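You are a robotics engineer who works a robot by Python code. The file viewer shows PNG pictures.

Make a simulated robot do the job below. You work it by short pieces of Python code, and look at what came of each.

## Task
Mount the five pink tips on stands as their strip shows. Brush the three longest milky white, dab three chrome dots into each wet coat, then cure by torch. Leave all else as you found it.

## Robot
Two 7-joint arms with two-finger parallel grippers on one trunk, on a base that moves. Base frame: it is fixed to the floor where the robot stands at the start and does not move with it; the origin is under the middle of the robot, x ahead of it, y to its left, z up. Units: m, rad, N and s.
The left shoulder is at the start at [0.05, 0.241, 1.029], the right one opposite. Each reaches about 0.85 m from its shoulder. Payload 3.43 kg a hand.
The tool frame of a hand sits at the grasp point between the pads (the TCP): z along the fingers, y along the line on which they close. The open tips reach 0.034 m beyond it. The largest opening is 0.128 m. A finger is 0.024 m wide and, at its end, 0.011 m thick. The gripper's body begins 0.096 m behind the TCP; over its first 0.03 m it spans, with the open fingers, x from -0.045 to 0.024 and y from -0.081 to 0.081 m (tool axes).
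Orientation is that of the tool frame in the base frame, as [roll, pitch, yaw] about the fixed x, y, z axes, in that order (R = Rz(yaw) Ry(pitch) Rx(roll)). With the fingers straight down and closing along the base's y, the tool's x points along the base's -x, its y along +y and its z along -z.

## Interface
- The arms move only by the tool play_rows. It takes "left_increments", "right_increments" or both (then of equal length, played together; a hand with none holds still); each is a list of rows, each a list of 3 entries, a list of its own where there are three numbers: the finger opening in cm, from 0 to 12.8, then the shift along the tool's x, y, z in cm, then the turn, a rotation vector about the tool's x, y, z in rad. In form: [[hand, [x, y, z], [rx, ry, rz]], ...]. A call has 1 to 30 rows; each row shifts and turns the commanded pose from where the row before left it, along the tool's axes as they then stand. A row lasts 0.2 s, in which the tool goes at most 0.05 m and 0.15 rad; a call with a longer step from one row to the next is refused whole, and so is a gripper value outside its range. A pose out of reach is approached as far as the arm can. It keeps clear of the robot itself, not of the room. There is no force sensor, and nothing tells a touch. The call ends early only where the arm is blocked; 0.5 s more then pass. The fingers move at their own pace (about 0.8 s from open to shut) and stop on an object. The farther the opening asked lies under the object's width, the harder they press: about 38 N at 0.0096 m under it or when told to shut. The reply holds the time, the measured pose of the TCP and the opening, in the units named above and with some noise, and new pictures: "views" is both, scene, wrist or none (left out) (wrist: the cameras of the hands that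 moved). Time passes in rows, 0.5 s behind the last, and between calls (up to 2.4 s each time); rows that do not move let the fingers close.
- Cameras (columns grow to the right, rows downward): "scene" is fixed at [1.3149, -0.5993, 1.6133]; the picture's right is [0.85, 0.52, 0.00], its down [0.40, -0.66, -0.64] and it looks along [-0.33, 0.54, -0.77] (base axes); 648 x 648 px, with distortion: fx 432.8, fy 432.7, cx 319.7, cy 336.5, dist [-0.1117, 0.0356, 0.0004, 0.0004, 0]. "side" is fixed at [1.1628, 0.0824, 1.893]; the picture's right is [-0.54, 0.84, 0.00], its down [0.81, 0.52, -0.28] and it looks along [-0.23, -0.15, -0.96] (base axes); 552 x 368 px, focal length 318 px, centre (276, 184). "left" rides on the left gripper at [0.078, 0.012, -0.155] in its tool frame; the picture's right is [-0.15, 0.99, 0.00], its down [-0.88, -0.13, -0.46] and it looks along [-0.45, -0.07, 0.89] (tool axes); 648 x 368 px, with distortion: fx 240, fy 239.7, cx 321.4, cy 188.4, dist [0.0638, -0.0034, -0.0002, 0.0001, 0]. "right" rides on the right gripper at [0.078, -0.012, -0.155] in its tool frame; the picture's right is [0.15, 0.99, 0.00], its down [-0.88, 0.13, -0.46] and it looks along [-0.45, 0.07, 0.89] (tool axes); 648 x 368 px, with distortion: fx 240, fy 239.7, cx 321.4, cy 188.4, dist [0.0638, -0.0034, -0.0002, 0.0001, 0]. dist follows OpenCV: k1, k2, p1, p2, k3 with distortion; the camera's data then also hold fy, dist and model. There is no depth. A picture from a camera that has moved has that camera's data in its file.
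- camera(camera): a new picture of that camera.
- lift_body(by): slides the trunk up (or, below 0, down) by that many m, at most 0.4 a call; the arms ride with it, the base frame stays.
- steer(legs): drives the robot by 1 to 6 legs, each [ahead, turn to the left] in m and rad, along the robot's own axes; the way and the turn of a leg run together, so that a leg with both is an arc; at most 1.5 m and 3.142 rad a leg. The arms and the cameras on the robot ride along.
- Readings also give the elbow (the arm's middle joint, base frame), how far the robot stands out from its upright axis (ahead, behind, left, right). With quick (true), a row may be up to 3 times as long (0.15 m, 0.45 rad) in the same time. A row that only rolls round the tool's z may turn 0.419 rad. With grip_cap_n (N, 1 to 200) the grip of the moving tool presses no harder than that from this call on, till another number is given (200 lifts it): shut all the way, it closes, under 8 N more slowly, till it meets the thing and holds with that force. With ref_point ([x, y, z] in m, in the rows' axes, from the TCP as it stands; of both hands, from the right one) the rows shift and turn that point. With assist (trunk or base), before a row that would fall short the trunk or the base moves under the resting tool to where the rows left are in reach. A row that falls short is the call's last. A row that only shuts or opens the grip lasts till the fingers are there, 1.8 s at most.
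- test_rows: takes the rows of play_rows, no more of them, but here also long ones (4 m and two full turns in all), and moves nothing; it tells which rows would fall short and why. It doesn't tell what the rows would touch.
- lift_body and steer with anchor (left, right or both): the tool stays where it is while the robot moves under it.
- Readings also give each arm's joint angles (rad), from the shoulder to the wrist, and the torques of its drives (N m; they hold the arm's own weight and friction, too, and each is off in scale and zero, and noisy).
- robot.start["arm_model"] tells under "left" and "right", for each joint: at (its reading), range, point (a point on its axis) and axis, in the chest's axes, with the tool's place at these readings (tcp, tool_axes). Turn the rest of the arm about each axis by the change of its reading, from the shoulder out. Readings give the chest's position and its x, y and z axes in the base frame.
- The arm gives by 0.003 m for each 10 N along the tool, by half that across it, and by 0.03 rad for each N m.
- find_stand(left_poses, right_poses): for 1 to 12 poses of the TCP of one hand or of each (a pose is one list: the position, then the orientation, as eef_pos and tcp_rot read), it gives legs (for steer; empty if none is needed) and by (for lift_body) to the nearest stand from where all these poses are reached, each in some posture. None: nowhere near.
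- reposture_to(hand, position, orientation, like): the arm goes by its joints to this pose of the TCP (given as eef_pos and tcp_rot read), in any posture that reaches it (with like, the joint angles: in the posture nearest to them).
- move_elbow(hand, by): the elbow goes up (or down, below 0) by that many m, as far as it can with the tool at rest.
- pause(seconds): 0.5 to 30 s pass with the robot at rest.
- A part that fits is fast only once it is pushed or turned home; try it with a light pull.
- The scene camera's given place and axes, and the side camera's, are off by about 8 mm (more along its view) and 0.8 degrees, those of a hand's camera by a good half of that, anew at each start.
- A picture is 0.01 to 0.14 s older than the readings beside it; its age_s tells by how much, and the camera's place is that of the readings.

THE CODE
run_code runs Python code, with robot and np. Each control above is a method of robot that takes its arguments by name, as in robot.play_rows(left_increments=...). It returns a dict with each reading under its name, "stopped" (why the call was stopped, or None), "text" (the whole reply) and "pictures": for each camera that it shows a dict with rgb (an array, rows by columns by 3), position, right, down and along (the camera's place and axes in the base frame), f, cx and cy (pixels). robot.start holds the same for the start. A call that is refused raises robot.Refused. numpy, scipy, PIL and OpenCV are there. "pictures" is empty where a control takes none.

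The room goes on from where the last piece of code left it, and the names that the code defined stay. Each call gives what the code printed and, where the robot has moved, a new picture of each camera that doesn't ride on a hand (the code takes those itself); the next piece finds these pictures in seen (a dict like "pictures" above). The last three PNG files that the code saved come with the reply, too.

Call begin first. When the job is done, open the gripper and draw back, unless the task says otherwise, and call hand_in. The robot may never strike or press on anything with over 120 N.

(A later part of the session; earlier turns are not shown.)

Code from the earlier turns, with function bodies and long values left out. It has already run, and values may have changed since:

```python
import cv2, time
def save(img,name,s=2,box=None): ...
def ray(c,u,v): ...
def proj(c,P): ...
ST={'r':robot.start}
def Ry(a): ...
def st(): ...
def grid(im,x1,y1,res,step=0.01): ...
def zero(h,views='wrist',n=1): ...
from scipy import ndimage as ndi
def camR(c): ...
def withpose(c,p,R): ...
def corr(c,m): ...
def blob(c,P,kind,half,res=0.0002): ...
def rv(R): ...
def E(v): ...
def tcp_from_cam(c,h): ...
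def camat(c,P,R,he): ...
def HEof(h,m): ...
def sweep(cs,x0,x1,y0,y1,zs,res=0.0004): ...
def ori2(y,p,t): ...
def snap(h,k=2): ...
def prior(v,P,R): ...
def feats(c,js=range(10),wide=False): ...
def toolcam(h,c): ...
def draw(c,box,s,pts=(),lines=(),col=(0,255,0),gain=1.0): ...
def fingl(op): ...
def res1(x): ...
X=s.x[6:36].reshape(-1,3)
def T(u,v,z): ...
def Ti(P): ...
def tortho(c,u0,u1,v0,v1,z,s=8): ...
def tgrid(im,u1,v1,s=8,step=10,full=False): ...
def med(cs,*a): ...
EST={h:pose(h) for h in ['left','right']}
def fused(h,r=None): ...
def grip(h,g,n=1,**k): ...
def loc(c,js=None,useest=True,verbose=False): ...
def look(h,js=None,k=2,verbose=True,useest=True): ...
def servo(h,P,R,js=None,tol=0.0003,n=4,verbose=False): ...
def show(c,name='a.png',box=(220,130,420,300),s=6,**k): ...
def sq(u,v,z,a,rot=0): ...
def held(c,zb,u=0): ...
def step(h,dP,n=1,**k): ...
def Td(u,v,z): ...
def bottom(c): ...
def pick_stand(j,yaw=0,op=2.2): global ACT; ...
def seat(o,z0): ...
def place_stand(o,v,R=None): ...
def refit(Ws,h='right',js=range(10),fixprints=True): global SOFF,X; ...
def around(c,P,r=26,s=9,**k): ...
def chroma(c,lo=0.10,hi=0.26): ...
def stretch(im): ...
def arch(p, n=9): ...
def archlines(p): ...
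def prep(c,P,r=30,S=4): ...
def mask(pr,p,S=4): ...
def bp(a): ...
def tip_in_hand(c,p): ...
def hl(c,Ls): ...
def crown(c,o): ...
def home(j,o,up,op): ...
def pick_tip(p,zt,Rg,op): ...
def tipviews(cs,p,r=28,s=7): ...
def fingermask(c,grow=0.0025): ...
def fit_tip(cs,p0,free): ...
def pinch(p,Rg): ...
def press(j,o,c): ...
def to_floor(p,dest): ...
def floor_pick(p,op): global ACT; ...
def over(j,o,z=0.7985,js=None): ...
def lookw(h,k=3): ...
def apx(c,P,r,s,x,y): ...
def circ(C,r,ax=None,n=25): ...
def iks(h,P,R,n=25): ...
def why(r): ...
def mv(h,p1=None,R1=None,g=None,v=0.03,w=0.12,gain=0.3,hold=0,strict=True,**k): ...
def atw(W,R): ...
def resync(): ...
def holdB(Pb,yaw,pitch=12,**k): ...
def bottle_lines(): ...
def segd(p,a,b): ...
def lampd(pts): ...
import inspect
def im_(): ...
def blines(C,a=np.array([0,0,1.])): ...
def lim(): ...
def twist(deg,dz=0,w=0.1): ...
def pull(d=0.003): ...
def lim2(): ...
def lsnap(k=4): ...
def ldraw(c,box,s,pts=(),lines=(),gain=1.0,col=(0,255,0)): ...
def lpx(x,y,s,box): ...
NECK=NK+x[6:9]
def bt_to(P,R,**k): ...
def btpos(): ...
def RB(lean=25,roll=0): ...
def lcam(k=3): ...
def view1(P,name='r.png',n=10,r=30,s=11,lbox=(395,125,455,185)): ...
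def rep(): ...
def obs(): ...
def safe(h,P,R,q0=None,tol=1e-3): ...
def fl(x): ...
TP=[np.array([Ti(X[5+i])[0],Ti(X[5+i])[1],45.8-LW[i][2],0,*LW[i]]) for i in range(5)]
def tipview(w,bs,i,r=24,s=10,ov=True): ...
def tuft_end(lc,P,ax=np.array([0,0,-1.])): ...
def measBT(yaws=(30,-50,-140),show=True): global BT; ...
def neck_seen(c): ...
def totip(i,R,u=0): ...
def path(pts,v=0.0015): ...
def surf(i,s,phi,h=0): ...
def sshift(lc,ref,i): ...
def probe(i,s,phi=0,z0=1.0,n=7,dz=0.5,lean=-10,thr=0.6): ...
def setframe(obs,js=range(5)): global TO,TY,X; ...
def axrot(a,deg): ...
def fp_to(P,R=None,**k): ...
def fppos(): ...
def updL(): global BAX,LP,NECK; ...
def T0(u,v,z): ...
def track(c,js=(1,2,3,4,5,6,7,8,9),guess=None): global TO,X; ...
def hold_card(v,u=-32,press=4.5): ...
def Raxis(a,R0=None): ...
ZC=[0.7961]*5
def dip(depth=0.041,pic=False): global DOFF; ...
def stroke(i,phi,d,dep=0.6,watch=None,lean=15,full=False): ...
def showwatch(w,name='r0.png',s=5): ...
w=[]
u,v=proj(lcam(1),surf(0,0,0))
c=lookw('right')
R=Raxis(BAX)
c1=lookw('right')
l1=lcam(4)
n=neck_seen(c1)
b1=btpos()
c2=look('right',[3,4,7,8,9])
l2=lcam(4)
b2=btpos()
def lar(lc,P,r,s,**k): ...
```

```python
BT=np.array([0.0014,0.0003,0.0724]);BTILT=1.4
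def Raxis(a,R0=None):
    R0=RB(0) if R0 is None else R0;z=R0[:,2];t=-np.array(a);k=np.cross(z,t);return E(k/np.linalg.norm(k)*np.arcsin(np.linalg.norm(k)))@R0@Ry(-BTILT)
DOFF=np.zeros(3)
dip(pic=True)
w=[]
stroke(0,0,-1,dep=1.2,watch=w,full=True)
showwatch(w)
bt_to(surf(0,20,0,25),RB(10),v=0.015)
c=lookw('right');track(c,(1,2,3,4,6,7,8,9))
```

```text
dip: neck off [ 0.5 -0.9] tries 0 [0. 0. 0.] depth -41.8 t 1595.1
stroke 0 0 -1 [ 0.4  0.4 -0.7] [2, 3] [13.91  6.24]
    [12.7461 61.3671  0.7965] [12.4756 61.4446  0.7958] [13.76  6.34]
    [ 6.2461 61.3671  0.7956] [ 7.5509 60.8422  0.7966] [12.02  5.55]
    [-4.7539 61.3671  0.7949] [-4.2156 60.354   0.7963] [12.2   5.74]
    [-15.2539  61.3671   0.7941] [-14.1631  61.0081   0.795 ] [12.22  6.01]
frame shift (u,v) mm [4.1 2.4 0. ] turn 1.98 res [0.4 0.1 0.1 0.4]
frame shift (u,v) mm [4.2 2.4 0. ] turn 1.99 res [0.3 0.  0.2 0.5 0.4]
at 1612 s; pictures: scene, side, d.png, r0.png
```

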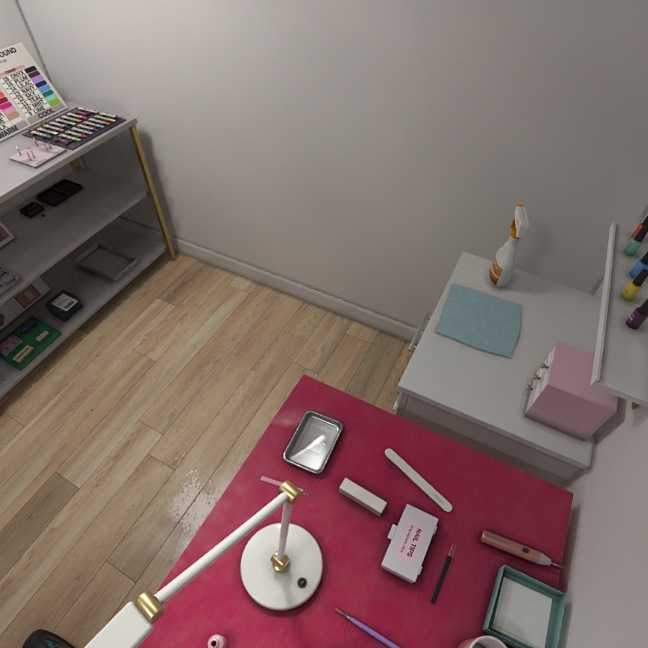

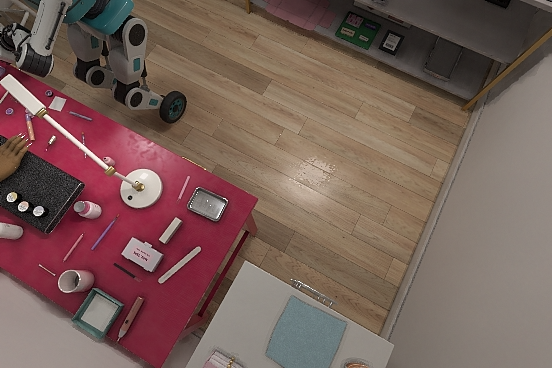

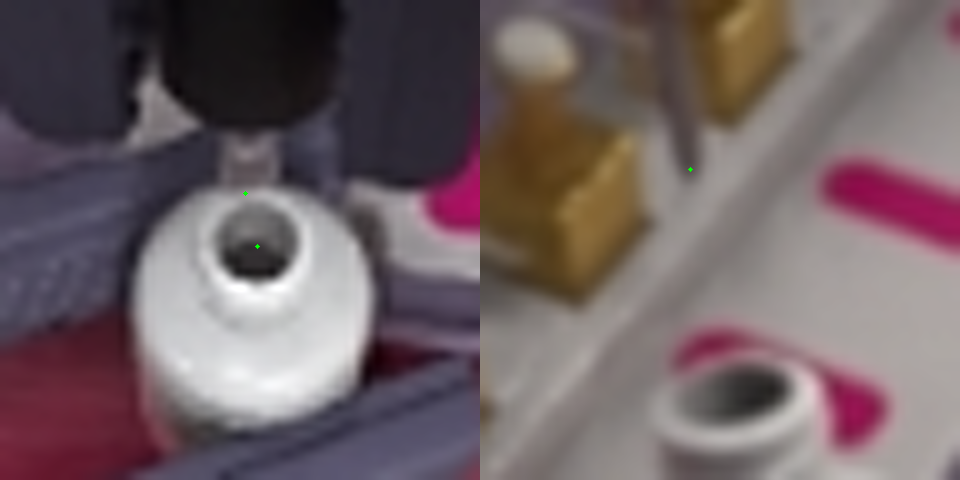

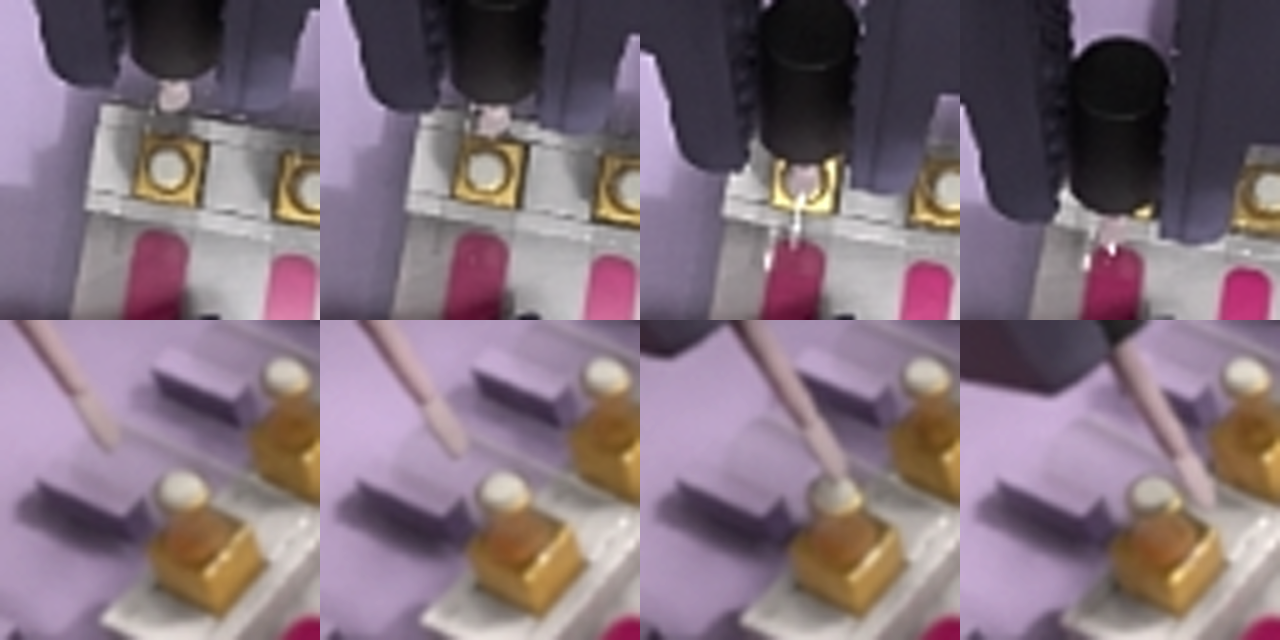

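```python
bt_to(surf(1,25,0,35),RB(10),v=0.015)
hold_card(28)
c=lookw('right');track(c,(2,3,4,5,6,7,8,9))
PR=[2,3,4]
dip()
bt_to(surf(1,0,0,30),RB(15),v=0.02)
probe(1,0,lean=15,z0=1.0,n=6)
w=[]
stroke(1,0,1,dep=1.4,watch=w);stroke(1,0,-1,dep=1.4,watch=w)
showwatch(w)
```

```text
hold [-30.989   27.3787   0.7589] [8.89, -2.14, 2.31, 0.33, 0.29, 0.28, 0.23]
frame shift (u,v) mm [4.9 1.9 0. ] turn 1.82 res [0.3 0.1 0.2 0.1 0.4 0.2 0.1]
frame shift (u,v) mm [4.9 1.9 0. ] turn 1.82 res [0.3 0.1 0.2 0.1 0.4 0.2 0.1]
dip: neck off [-0.1 -1.3] tries 0 [0. 0. 0.] depth -41.0 t 1625.9
probe 1 0 0 [(1.0, -0.02, (0.12, 0.0), 13.28), (0.5, -0.02, (0.12, 0.0), 13.37), (0.0, 0.02, (0.12, 0.0), 13.14), (-0.5, -0.68, (0.0, 0.0), 13.38), (-1.0, -0.77, (0.12, 0.12), 12.81), (-1.5, -0.76, (0.12, 0.12), 12.42)]
stroke 1 0 1 [ 0.5 -0.4 -0.5] [2, 3] [13.28  6.48]
    [ 9.0671 31.0854  0.7947] [ 7.8304 30.9867  0.7955] [13.42  5.65]
    [18.0671 31.0854  0.794 ] [17.7435 30.894   0.794 ] [13.29  6.02]
stroke 1 0 -1 [-1.5  1.1  1.2] [2, 3] [13.36  6.25]
    [-4.9329 31.0854  0.7947] [-3.3014 29.8327  0.796 ] [11.3   5.03]
    [-13.9329  31.0854   0.794 ] [-10.779   29.545    0.7944] [10.24  4.66]
at 1655 s; pictures: scene, side, r0.png
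```

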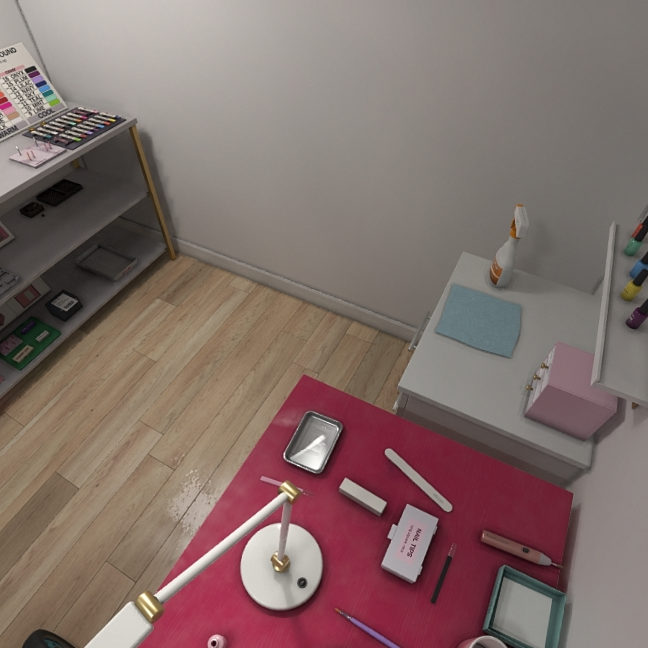

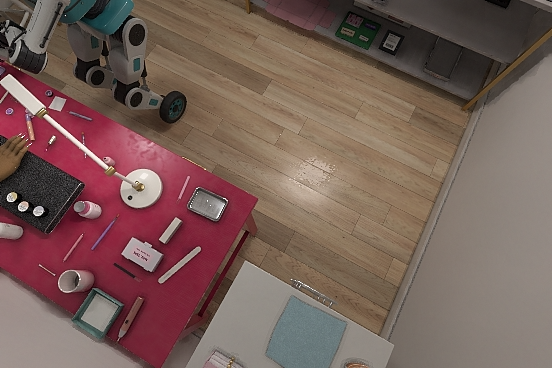

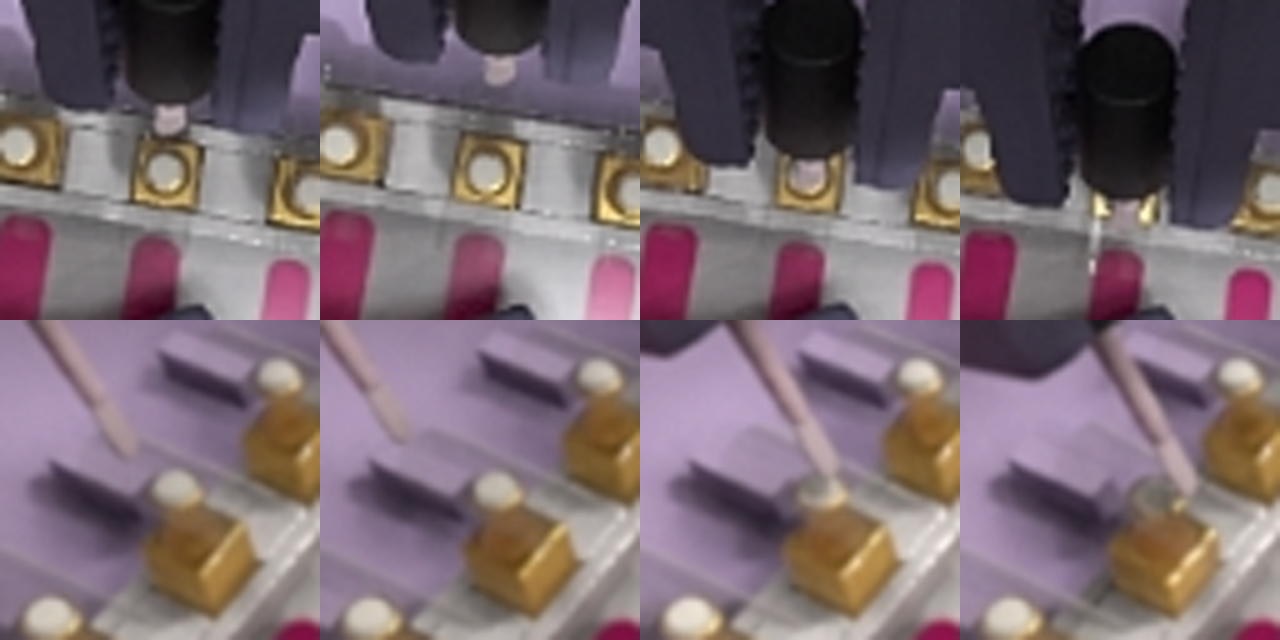

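```python
def checkview(i,name='r.png'):
    bt_to(surf(i,30,0,18),RB(10),v=0.015,hold=1)
    c=lookw('right');track(c,[j for j in (1,2,3,4,5,6,7,8,9) if j>i]);updL();lc=lcam(6)
    Ls=[];
    for k in range(3): Ls+=archlines(TP[k]+np.array([0,0,0,0,0,0,0]))[:2]
    save(np.hstack([around(c,surf(1,0,0),55,6,pts=list(X[5:])),lar(lc,surf(i,0,0),55,6,gain=1.25,pts=[p for L in Ls for p in L[::4]])]),name,1);return c,lc
checkview(1);print(ST['r']['left_joint torques'],Ti(fppos()))
```

```text
frame shift (u,v) mm [4.3 1.  0. ] turn 2.13 res [0.3 0.3 0.2 0.3 0.1 0.2 0.3]
frame shift (u,v) mm [4.2 0.9 0. ] turn 2.03 res [0.3 0.2 0.2 0.3 0.2]
[9.06, -1.88, 1.48, 0.75, 0.53, 0.06, 0.34] [-30.8721  27.8559   0.7595]
at 1657 s; pictures: scene, side, r.png
```

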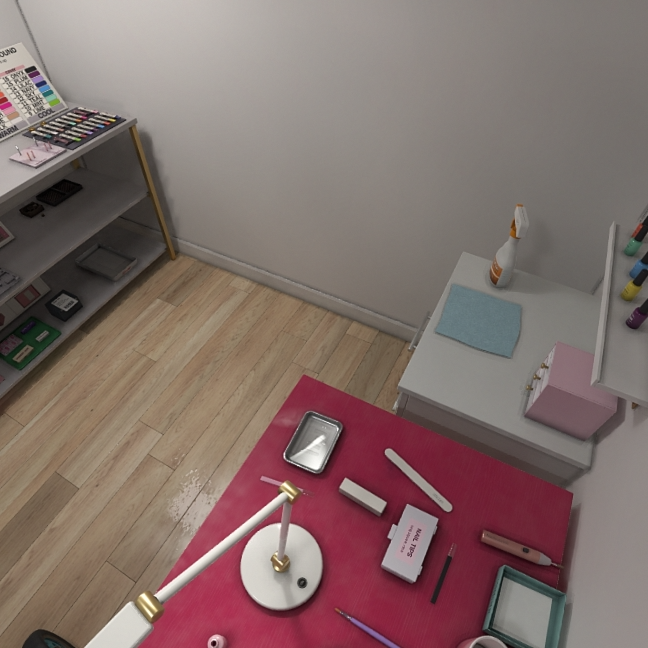

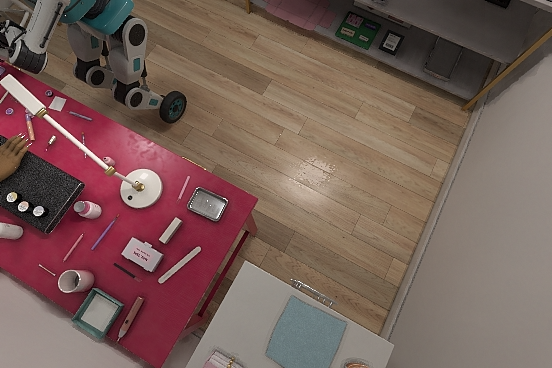

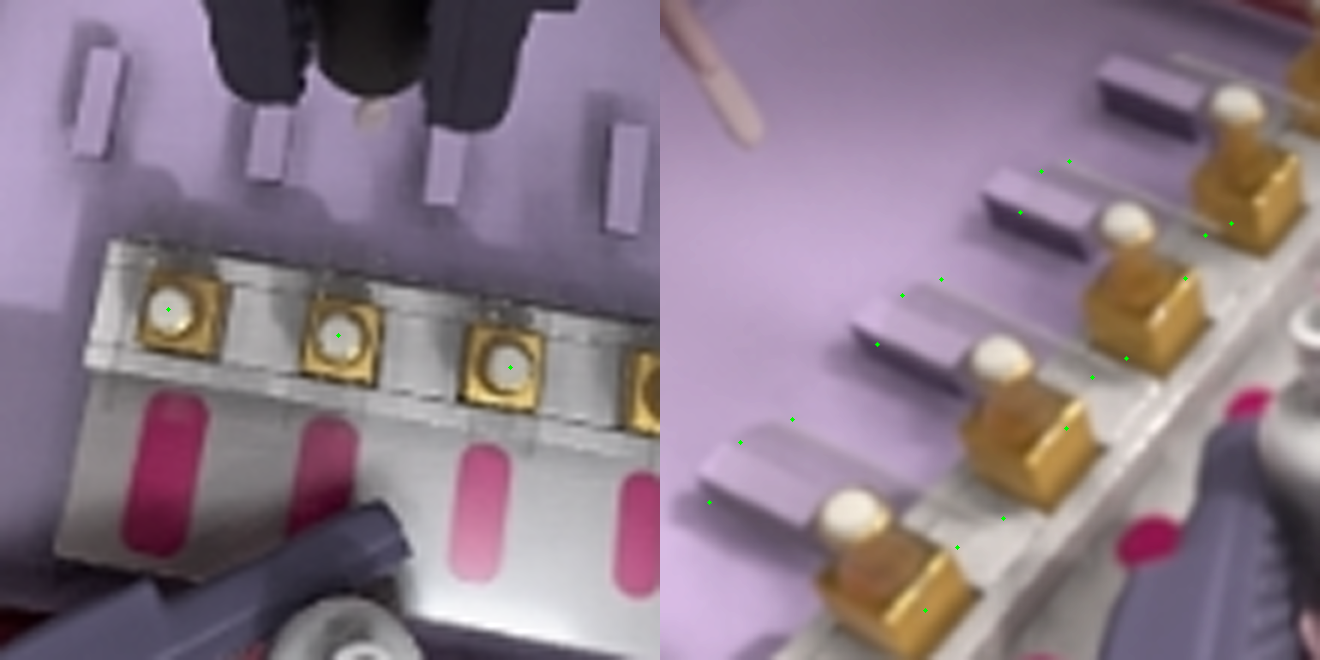

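```python
ZL={}
def feel(i,lean):
    R=RB(lean);ZC[i]=0.7958
    if btpos()[2]>0.815: bt_to(np.r_[surf(i,0,0)[:2],0.826],R,v=0.025)
    bt_to(surf(i,0,0,3.5),R,v=0.012,hold=1);look('right',PR,k=1,verbose=False);out=[]
    path([surf(i,0,0,0.5)])
    for h in (-0.4,-1.1,-1.8,-2.5,-3.2):
        path([surf(i,0,0,h)]);c=loc(snap('right',1),PR,False);hm=((c['Pt']+c['Rt']@BT)[2]-ZC[i])*1000;out.append((h,round(float(hm),2),float(c['tq'][0])))
        if hm-h>1.3: break
    path([surf(i,0,0,5)],0.003);ZL[(i,lean)]=ZC[i]+hm/1000;print('feel',i,lean,out,ZL[(i,lean)])
def st2(i,phi,d,**k):
    lean=15 if d>0 else -5;ZC[i]=ZL[(i,lean)];stroke(i,phi,d,lean=lean,**k)
hold_card(28,u=-26,press=5.5)
c=lookw('right');track(c,(2,3,4,5,6,7,8,9))
dip()
feel(1,15);feel(1,-5)
w=[]
st2(1,0,1,dep=1.3,watch=w);st2(1,0,-1,dep=1.1,watch=w)
showwatch(w)
```

```text
hold [-27.1237  26.5752   0.7584] [7.71, -2.43, 0.49, 0.59, 0.93, 0.49, 0.3]
frame shift (u,v) mm [4.5 1.  0. ] turn 2.03 res [0.3 0.2 0.2 0.2 0.2]
frame shift (u,v) mm [4.5 1.  0. ] turn 2.03 res [0.3 0.2 0.2 0.3 0.2]
dip: neck off [ 0.5 -0.9] tries 0 [0. 0. 0.] depth -40.2 t 1669.0
feel 1 15 [(-0.4, 0.19, 12.55), (-1.1, -0.38, 11.94), (-1.8, -0.35, 11.24)] 0.7954514061312107
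feel 1 -5 [(-0.4, -0.54, 10.82), (-1.1, -0.53, 11.16), (-1.8, -0.62, 10.69), (-2.5, -0.34, 10.05)] 0.7954580266288849
stroke 1 0 1 [ 0.1 -0.1  0.3] [2, 3] [13.1   6.41]
    [ 9.0671 31.0854  0.7942] [ 7.0975 31.2198  0.7951] [12.65  5.98]
    [18.0671 31.0854  0.7934] [16.522  31.826   0.7939] [12.83  5.77]
stroke 1 0 -1 [ 0.   0.5 -1.1] [2, 3] [11.33  6.17]
    [-4.9329 31.0854  0.7944] [-4.1173 30.8149  0.7952] [10.11  5.47]
    [-13.9329  31.0854   0.7936] [-13.257   30.3606   0.7943] [10.07  6.16]
at 1704 s; pictures: scene, side, r0.png
```

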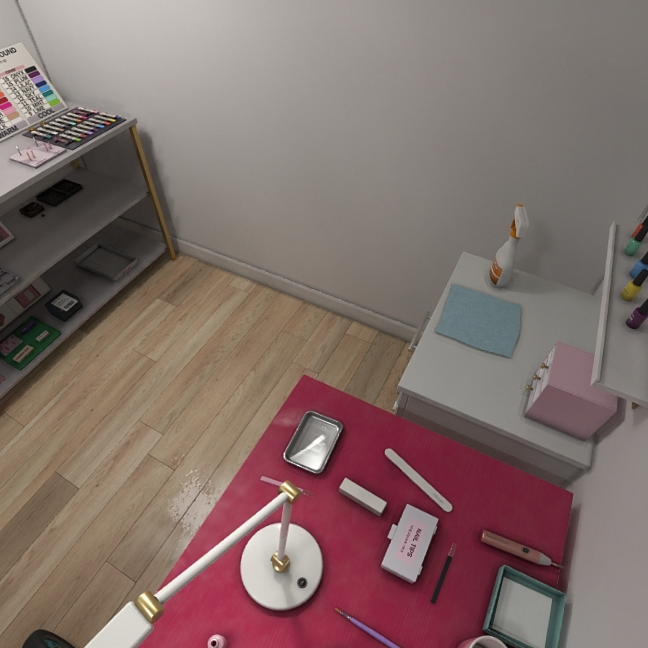

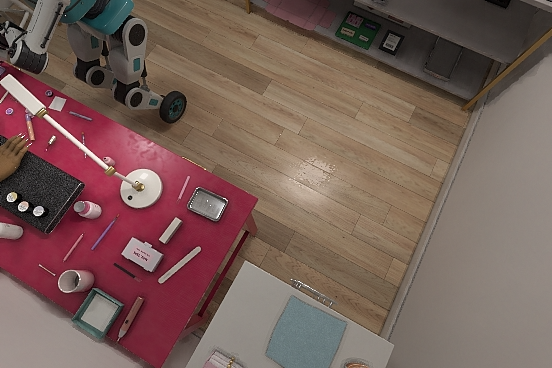

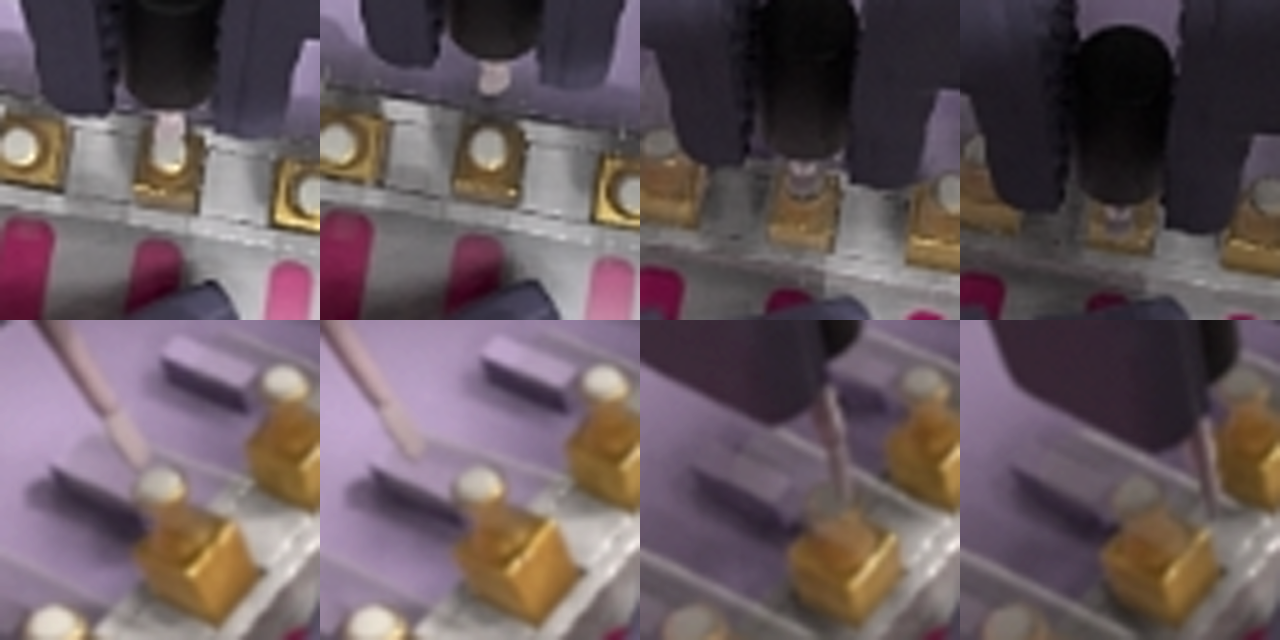

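```python
from scipy.spatial import cKDTree
def boxpts(x,y,z,d=0.008): 
    g=np.meshgrid(*[np.linspace(a,b,max(2,int((b-a)/d)+1)) for a,b in (x,y,z)]);return np.c_[g[0].ravel(),g[1].ravel(),g[2].ravel()]
HANDP=np.vstack([boxpts((-0.045,0.024),(-0.081,0.081),(-0.13,-0.096)),boxpts((0.02,0.10),(-0.04,0.04),(-0.19,-0.135)),boxpts((-0.05,0.05),(-0.06,0.06),(-0.26,-0.13)),boxpts((-0.013,0.013),(-0.03,0.03),(-0.096,0.034))])
def handgap(Pr,Rr,Pl=None,Rl=None):
    if Pl is None: Pl,Rl=fused('left')
    return cKDTree(HANDP@Rl.T+Pl).query(HANDP@Rr.T+Pr)[0].min()
for lean,s in ((15,-20),(-5,-20)):
    print(lean,[round(handgap(surf(1,s,ph)-RB(lean,-ph/2)@BT,RB(lean,-ph/2)),3) for ph in (-40,0,20,40)])
```

```text
15 [np.float64(0.045), np.float64(0.034), np.float64(0.028), np.float64(0.025)]
-5 [np.float64(0.038), np.float64(0.025), np.float64(0.003), np.float64(0.003)]
at 1704 s; pictures: none, as the robot has not moved
```

```python
src=inspect.getsource(stroke).replace("def stroke(i,phi,d,dep=0.6,watch=None,lean=15,full=False):","def stroke(i,phi,d,dep=0.6,watch=None,lean=15,full=False,roll=None):").replace("R=RB(lean,-phi/2);","R=RB(lean,-phi/2 if roll is None else roll);assert handgap(surf(i,d*(L/2+3),phi)-R@BT,R)>0.018;")
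exec(src)
def st2(i,phi,d,dep=1.3,**k):
    lean=15 if d>0 else -5;ZC[i]=ZL[(i,lean)]
    if d<0 and phi>0: k['roll']=0;dep-=0.7*phi/40
    stroke(i,phi,d,lean=lean,dep=dep,**k)
dip()
w=[]
st2(1,20,1);st2(1,-20,1);st2(1,-20,-1,dep=1.2);st2(1,20,-1,dep=1.2,watch=w)
dip()
st2(1,40,1,dep=1.5);st2(1,-40,1,dep=1.5,watch=w);st2(1,-40,-1,dep=1.5);st2(1,40,-1,dep=1.5,watch=w)
showwatch(w,s=4)
checkview(1);
```

```text
Traceback (most recent call last):
  File "code172", line 7, in <module>
    dip()
    ~~~^^
  File "code161", line 12, in dip
    im=ldraw(lcam(2),(290,90,350,180),6,gain=1.4);step('right',a*0.01,2);save(im,'l.png',1);raise RuntimeError('tuft did not enter %.4f'%z)
                                                                                            ^^^^^^^^^^^^^^^^^^^^^^^^^^^^^^^^^^^^^^^^^^^^^^^
RuntimeError: tuft did not enter -0.0009
at 1709 s; pictures: scene, side, l.png
```

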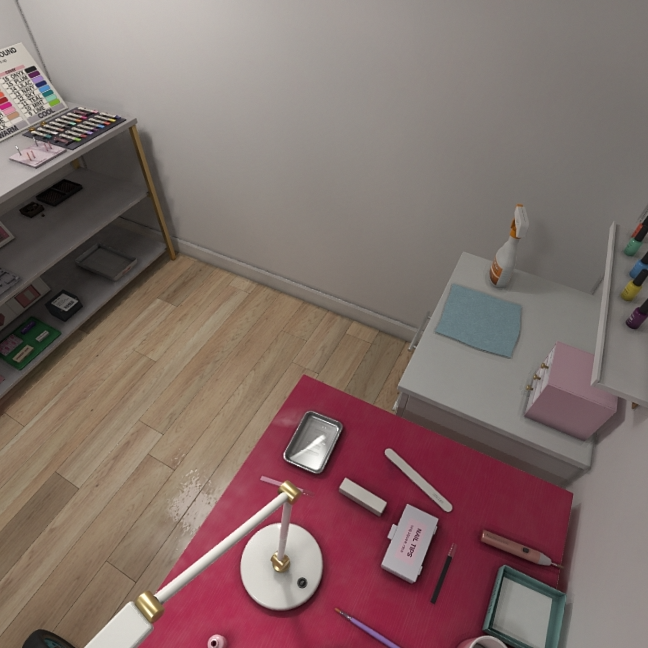

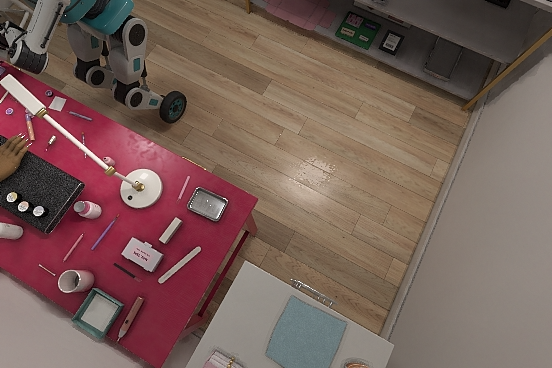

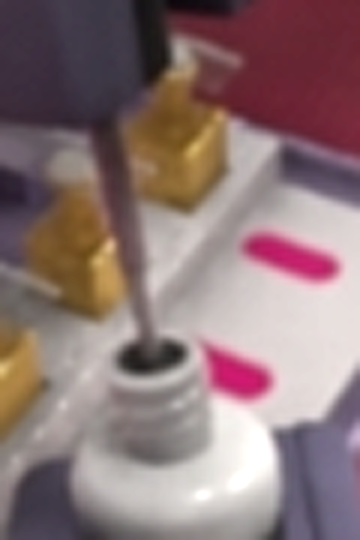

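```python
TOFF=np.zeros(3)
def dip(depth=0.0405,pic=False):
    global DOFF,TOFF
    a=BAX;R=Raxis(a);P=btpos()
    if P[2]<NECK[2]+0.005: bt_to(np.r_[P[:2],NECK[2]+0.015],EST['right'][1],v=0.02)
    bt_to(NECK+a*0.018,R,v=0.025,hold=1)
    c=lookw('right',2);n=neck_seen(c)
    if pic: save(np.hstack([around(c,NECK,24,10,pts=[n,btpos()]),ldraw(lcam(2),(290,110,338,158),10,pts=[btpos()])]),'d.png',1)
    dep=lambda:(fused('right')[0]+R@BT-n)@a
    bt_to(n+TOFF+a*0.002,R,v=0.008,gain=0)
    for k0,of in enumerate([(0,0),(0,-1),(0,1),(1.2,0),(-1.2,0),(1.2,-1),(1.2,1),(-1.2,1),(-1.2,-1),(0,2),(0,-2)]):
        o=TOFF+R@np.array([*of,0])*0.001
        if k0: path([n+o+a*0.0012],0.004)
        path([n+o-a*0.004],0.003)
        if dep()<-0.0024: break
    else:
        step('right',a*0.012,2);raise RuntimeError('tuft did not enter')
    TOFF=0.5*TOFF+0.5*o
    path([n+o-a*0.012],0.005);o=DOFF
    path([n+o-a*0.031],0.01);path([n+o-a*0.0378],0.003);k=0
    offs=[(1,0),(0,1),(-1,0),(0,-1),(1.4,1.4),(-1.4,1.4),(-1.4,-1.4),(1.4,-1.4)]
    while dep()>-0.0366 and k<8:
        o=DOFF+R@np.array([*offs[k],0])*0.001;path([n+o-a*0.0378]*2,0.003);k+=1
    ok=dep()<=-0.0366
    if ok: DOFF=0.5*DOFF+0.5*o;path([n+o-a*depth]*4,0.002)
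    print('dip: neck off',((n-NECK)*1000)[:2].round(1),'entry',k0,of,'seat',k,(R.T@o*1000).round(1),'depth %.1f'%(dep()*1000),'t',ST['r']['clock'])
    path([n+o-a*0.03,n+TOFF-a*0.012,n+TOFF+a*0.002,n+a*0.014],0.008)
dip(pic=True)
w=[]
st2(1,20,1);st2(1,-20,1);st2(1,-20,-1,dep=1.2);st2(1,20,-1,dep=1.2,watch=w)
dip()
st2(1,40,1,dep=1.5);st2(1,-40,1,dep=1.5,watch=w);st2(1,-40,-1,dep=1.5);st2(1,40,-1,dep=1.5,watch=w)
showwatch(w,s=4)
checkview(1);
```

```text
dip: neck off [ 1.5 -1.7] entry 0 (0, 0) seat 8 [ 1.4 -1.4  0. ] depth -34.6 t 1718.4
stroke 1 20 1 [ 1.4 -0.7 -1.3] [2, 3, 4] [13.46  6.26]
stroke 1 -20 1 [ 0.2 -0.4  0.1] [2, 3] [12.53  6.53]
stroke 1 -20 -1 [ 0.4 -0.6 -0.3] [2, 3] [10.34  6.62]
stroke 1 20 -1 [-0.7  0.9  1.1] [2, 3] [10.56  6.28]
    [-4.9329 33.9605  0.7941] [-2.3405 34.1534  0.7959] [8.66 4.61]
    [-13.9329  33.9605   0.7934] [-11.4937  34.1413   0.7945] [8.55 4.62]
dip: neck off [ 0.9 -1.7] entry 0 (0, 0) seat 8 [ 1.4 -1.4  0. ] depth -34.9 t 1766.2
stroke 1 40 1 [-0.1 -1.2  0.8] [3, 4] [13.65  5.76]
stroke 1 -40 1 [ 1.1  0.3 -0.1] [2, 3] [12.75  6.49]
    [ 9.0671 26.0997  0.7921] [ 8.2975 25.4207  0.793 ] [12.19  6.14]
    [18.0671 26.0997  0.7914] [16.3285 25.4288  0.7915] [11.97  5.96]
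stroke 1 -40 -1 [-0.2  0.2 -0.5] [2, 3] [9.75 6.54]
stroke 1 40 -1 [ 0.7  0.1 -0.3] [3] [10.87  6.58]
    [-4.9329 36.5209  0.7927] [-3.6326 38.0738  0.7954] [7.82 3.36]
    [-13.9329  36.5209   0.792 ] [-14.2762  36.9244   0.7928] [9.15 4.65]
frame shift (u,v) mm [4.6 1.8 0. ] turn 1.91 res [0.4 0.1 0.2 0.1 0.6 0.2]
frame shift (u,v) mm [4.6 1.7 0. ] turn 1.89 res [0.4 0.1 0.2 0.1 0.6 0.2 0.2]
at 1807 s; pictures: scene, side, d.png, r0.png, r.png
```

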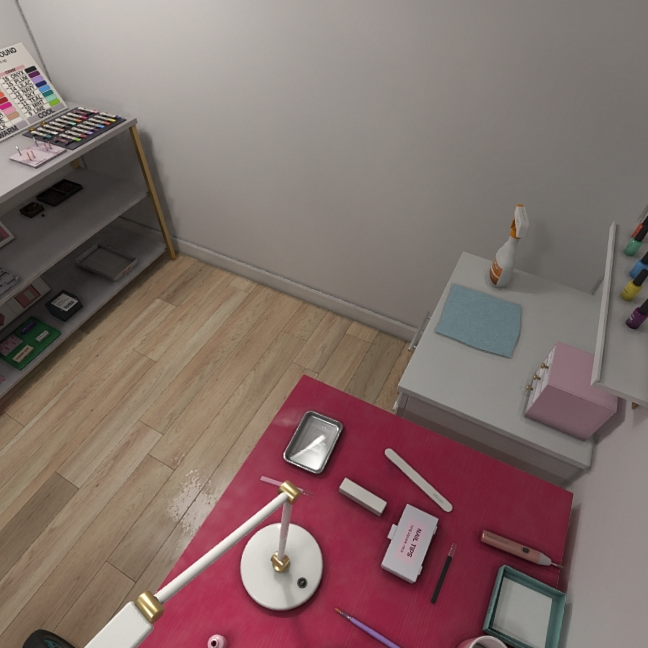

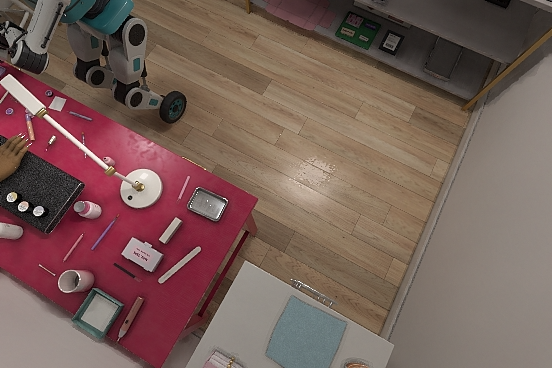

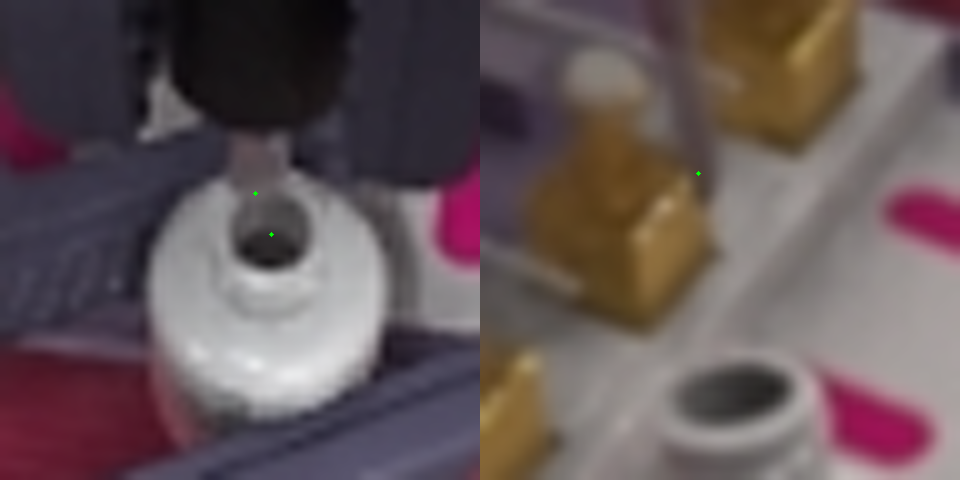

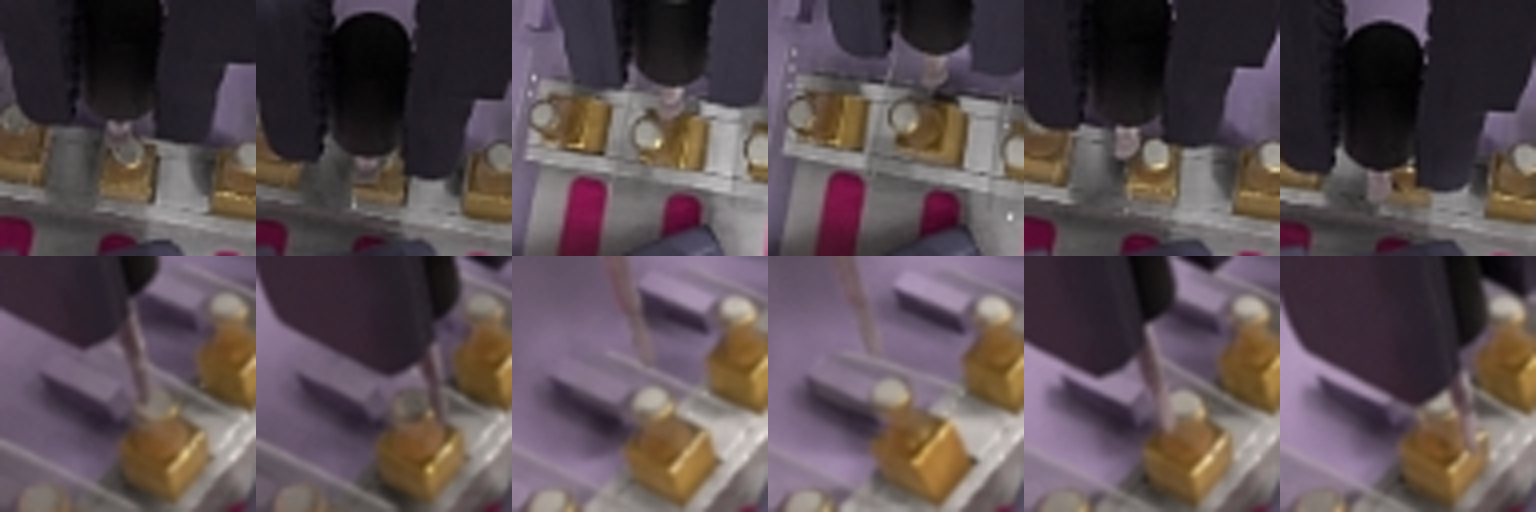

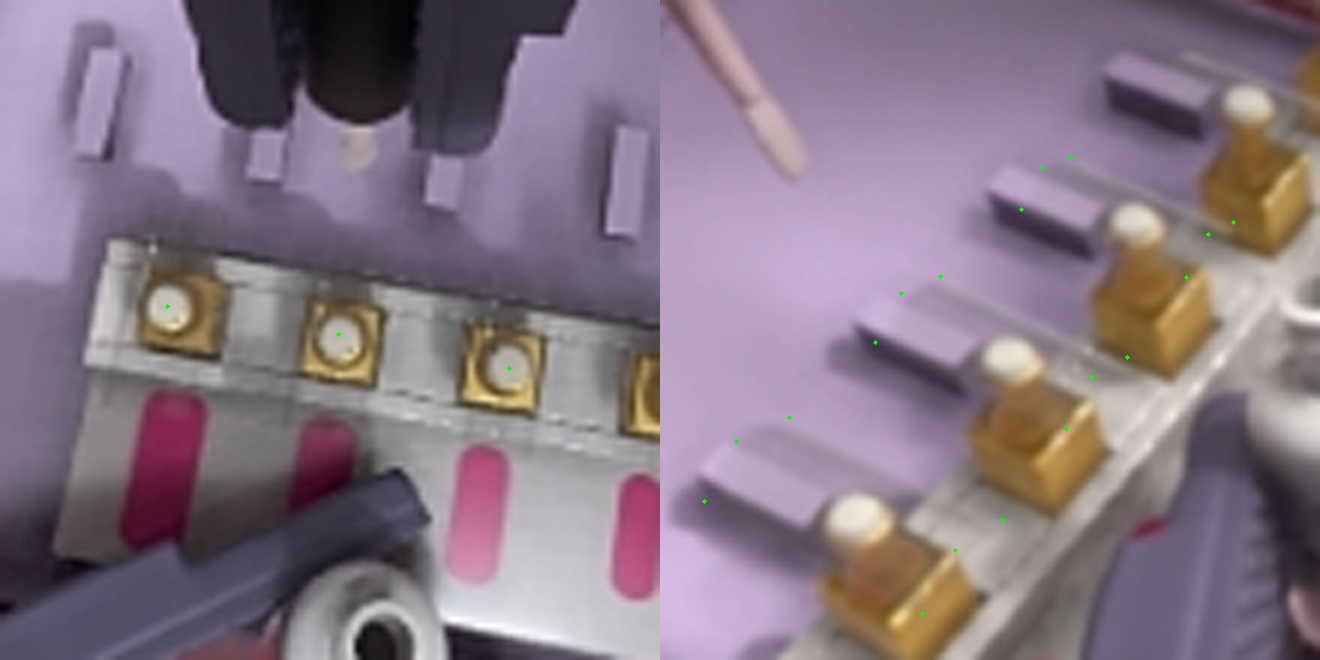

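```python
def remeasure(i,show=True):
    global BT,BTILT
    bt_to(surf(i,65,0,10),RB(10),v=0.02,hold=1);c=lookw('right',4);tc=toolcam('right',c)
    s=10;u,v=proj(tc,BT);u0,v0=int(u)-9,int(v)-12
    im=cv2.resize(c['rgb'][v0:v0+22,u0:u0+19],None,fx=s,fy=s,interpolation=cv2.INTER_CUBIC).astype(float)
    g=(im[...,0]-im[...,2])/(im.sum(2)/3+5);bg=np.median(g[:30]);fg=np.percentile(np.where(im.sum(2)>0.6*np.median(im[:30].sum(2)),g,bg),97)
    m=(g>(bg+fg)/2)&(im.sum(2)>0.6*np.median(im[:30].sum(2)));lb,k=ndi.label(m);m=lb==1+np.argmax(ndi.sum(m,lb,range(1,k+1)))
    r0=np.nonzero(m.sum(1)>12)[0].min();cx=np.mean([np.nonzero(m[r])[0].mean() for r in range(r0+8,r0+25) if m[r].any()])
    uv=((cx+0.5)/s-0.5+u0,(r0+0.5)/s-0.5+v0+0.4);o,d=ray(tc,*uv);new=o+d*(BT[2]-o[2])/d[2]
    print('BT',BT,'->',new);BT=new;BTILT=np.degrees(BT[0]/0.054)
    if show:
        updL();save(np.hstack([around(c,btpos(),20,10,pts=[btpos()]),lar(lcam(3),btpos(),20,10,pts=[btpos()])]),'d.png',1)
remeasure(1)
print(neck_seen(lookw('right'))-NECK)
```

```text
BT [0.0014 0.0003 0.0724] -> [0.0031 0.0002 0.0724]
[ 0.0009 -0.0011  0.    ]
at 1809 s; pictures: scene, side, d.png
```

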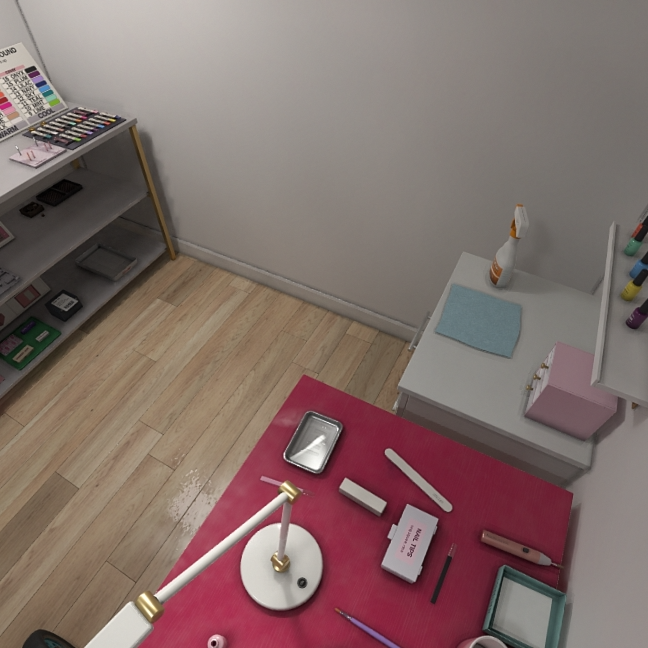

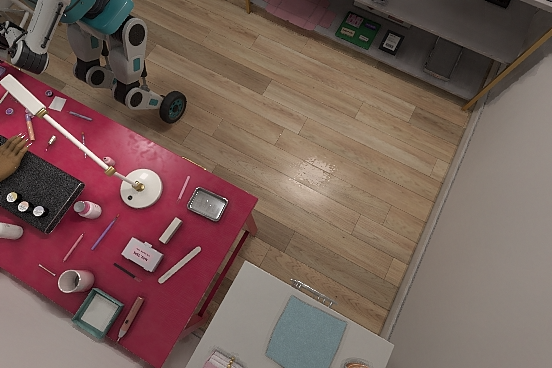

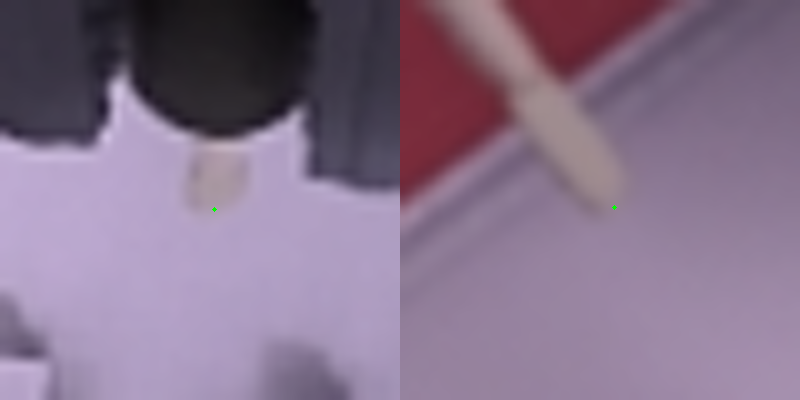

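```python
DOFF=np.zeros(3);TOFF=np.zeros(3)
dip()
feel(1,-5)
w=[]
st2(1,0,-1,dep=1.0,full=True,watch=w)
showwatch(w)
bt_to(surf(2,25,0,35),RB(10),v=0.015)
hold_card(-1,u=-26,press=5.5)
c=lookw('right');track(c,(0,1,3,4,5,6,7,8,9))
PR=[3,4,8,9]
remeasure(2)
dip()
feel(2,15);feel(2,-5)
```

```text
dip: neck off [ 0.9 -2.1] entry 0 (0, 0) seat 8 [ 1.4 -1.4  0. ] depth -35.6 t 1820.1
feel 1 -5 [(-0.4, -1.01, 11.08), (-1.1, -0.47, 10.87), (-1.8, -1.15, 10.4), (-2.5, -0.9, 9.66)] 0.794897415431435
stroke 1 0 -1 [-0.2 -0.7  0.6] [2, 3] [11.2   6.27]
    [11.0671 31.0854  0.7953] [11.4476 31.3774  0.7952] [11.49  6.44]
    [ 6.0671 31.0854  0.7946] [ 7.1325 30.9642  0.7948] [10.42  5.69]
    [-4.9329 31.0854  0.7939] [-2.7163 31.4729  0.7953] [9.29 4.76]
    [-13.9329  31.0854   0.7932] [-11.0468  31.413    0.7948] [9.05 5.15]
hold [-26.022   -0.908    0.7602] [7.82, -1.75, 0.62, 0.59, 1.12, 0.35, 0.34]
frame shift (u,v) mm [4.2 2.1 0. ] turn 1.74 res [0.4 0.8 0.2 0.1 0.2 0.4 0.3 0.2]
frame shift (u,v) mm [4.2 2.1 0. ] turn 1.74 res [0.4 0.8 0.2 0.1 0.2 0.4 0.3 0.2]
BT [0.0031 0.0002 0.0724] -> [0.0031 0.0002 0.0724]
dip: neck off [ 0.7 -1.7] entry 0 (0, 0) seat 0 [0. 0. 0.] depth -37.1 t 1859.7
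feel 2 15 [(-0.4, -0.85, 12.64), (-1.1, -0.86, 12.57), (-1.8, -1.02, 11.52), (-2.5, -0.99, 11.02)] 0.7948096654484585
feel 2 -5 [(-0.4, 0.46, 10.68), (-1.1, -0.19, 10.73), (-1.8, -0.16, 10.82)] 0.7956410466915516
at 1876 s; pictures: scene, side, r0.png, d.png
```

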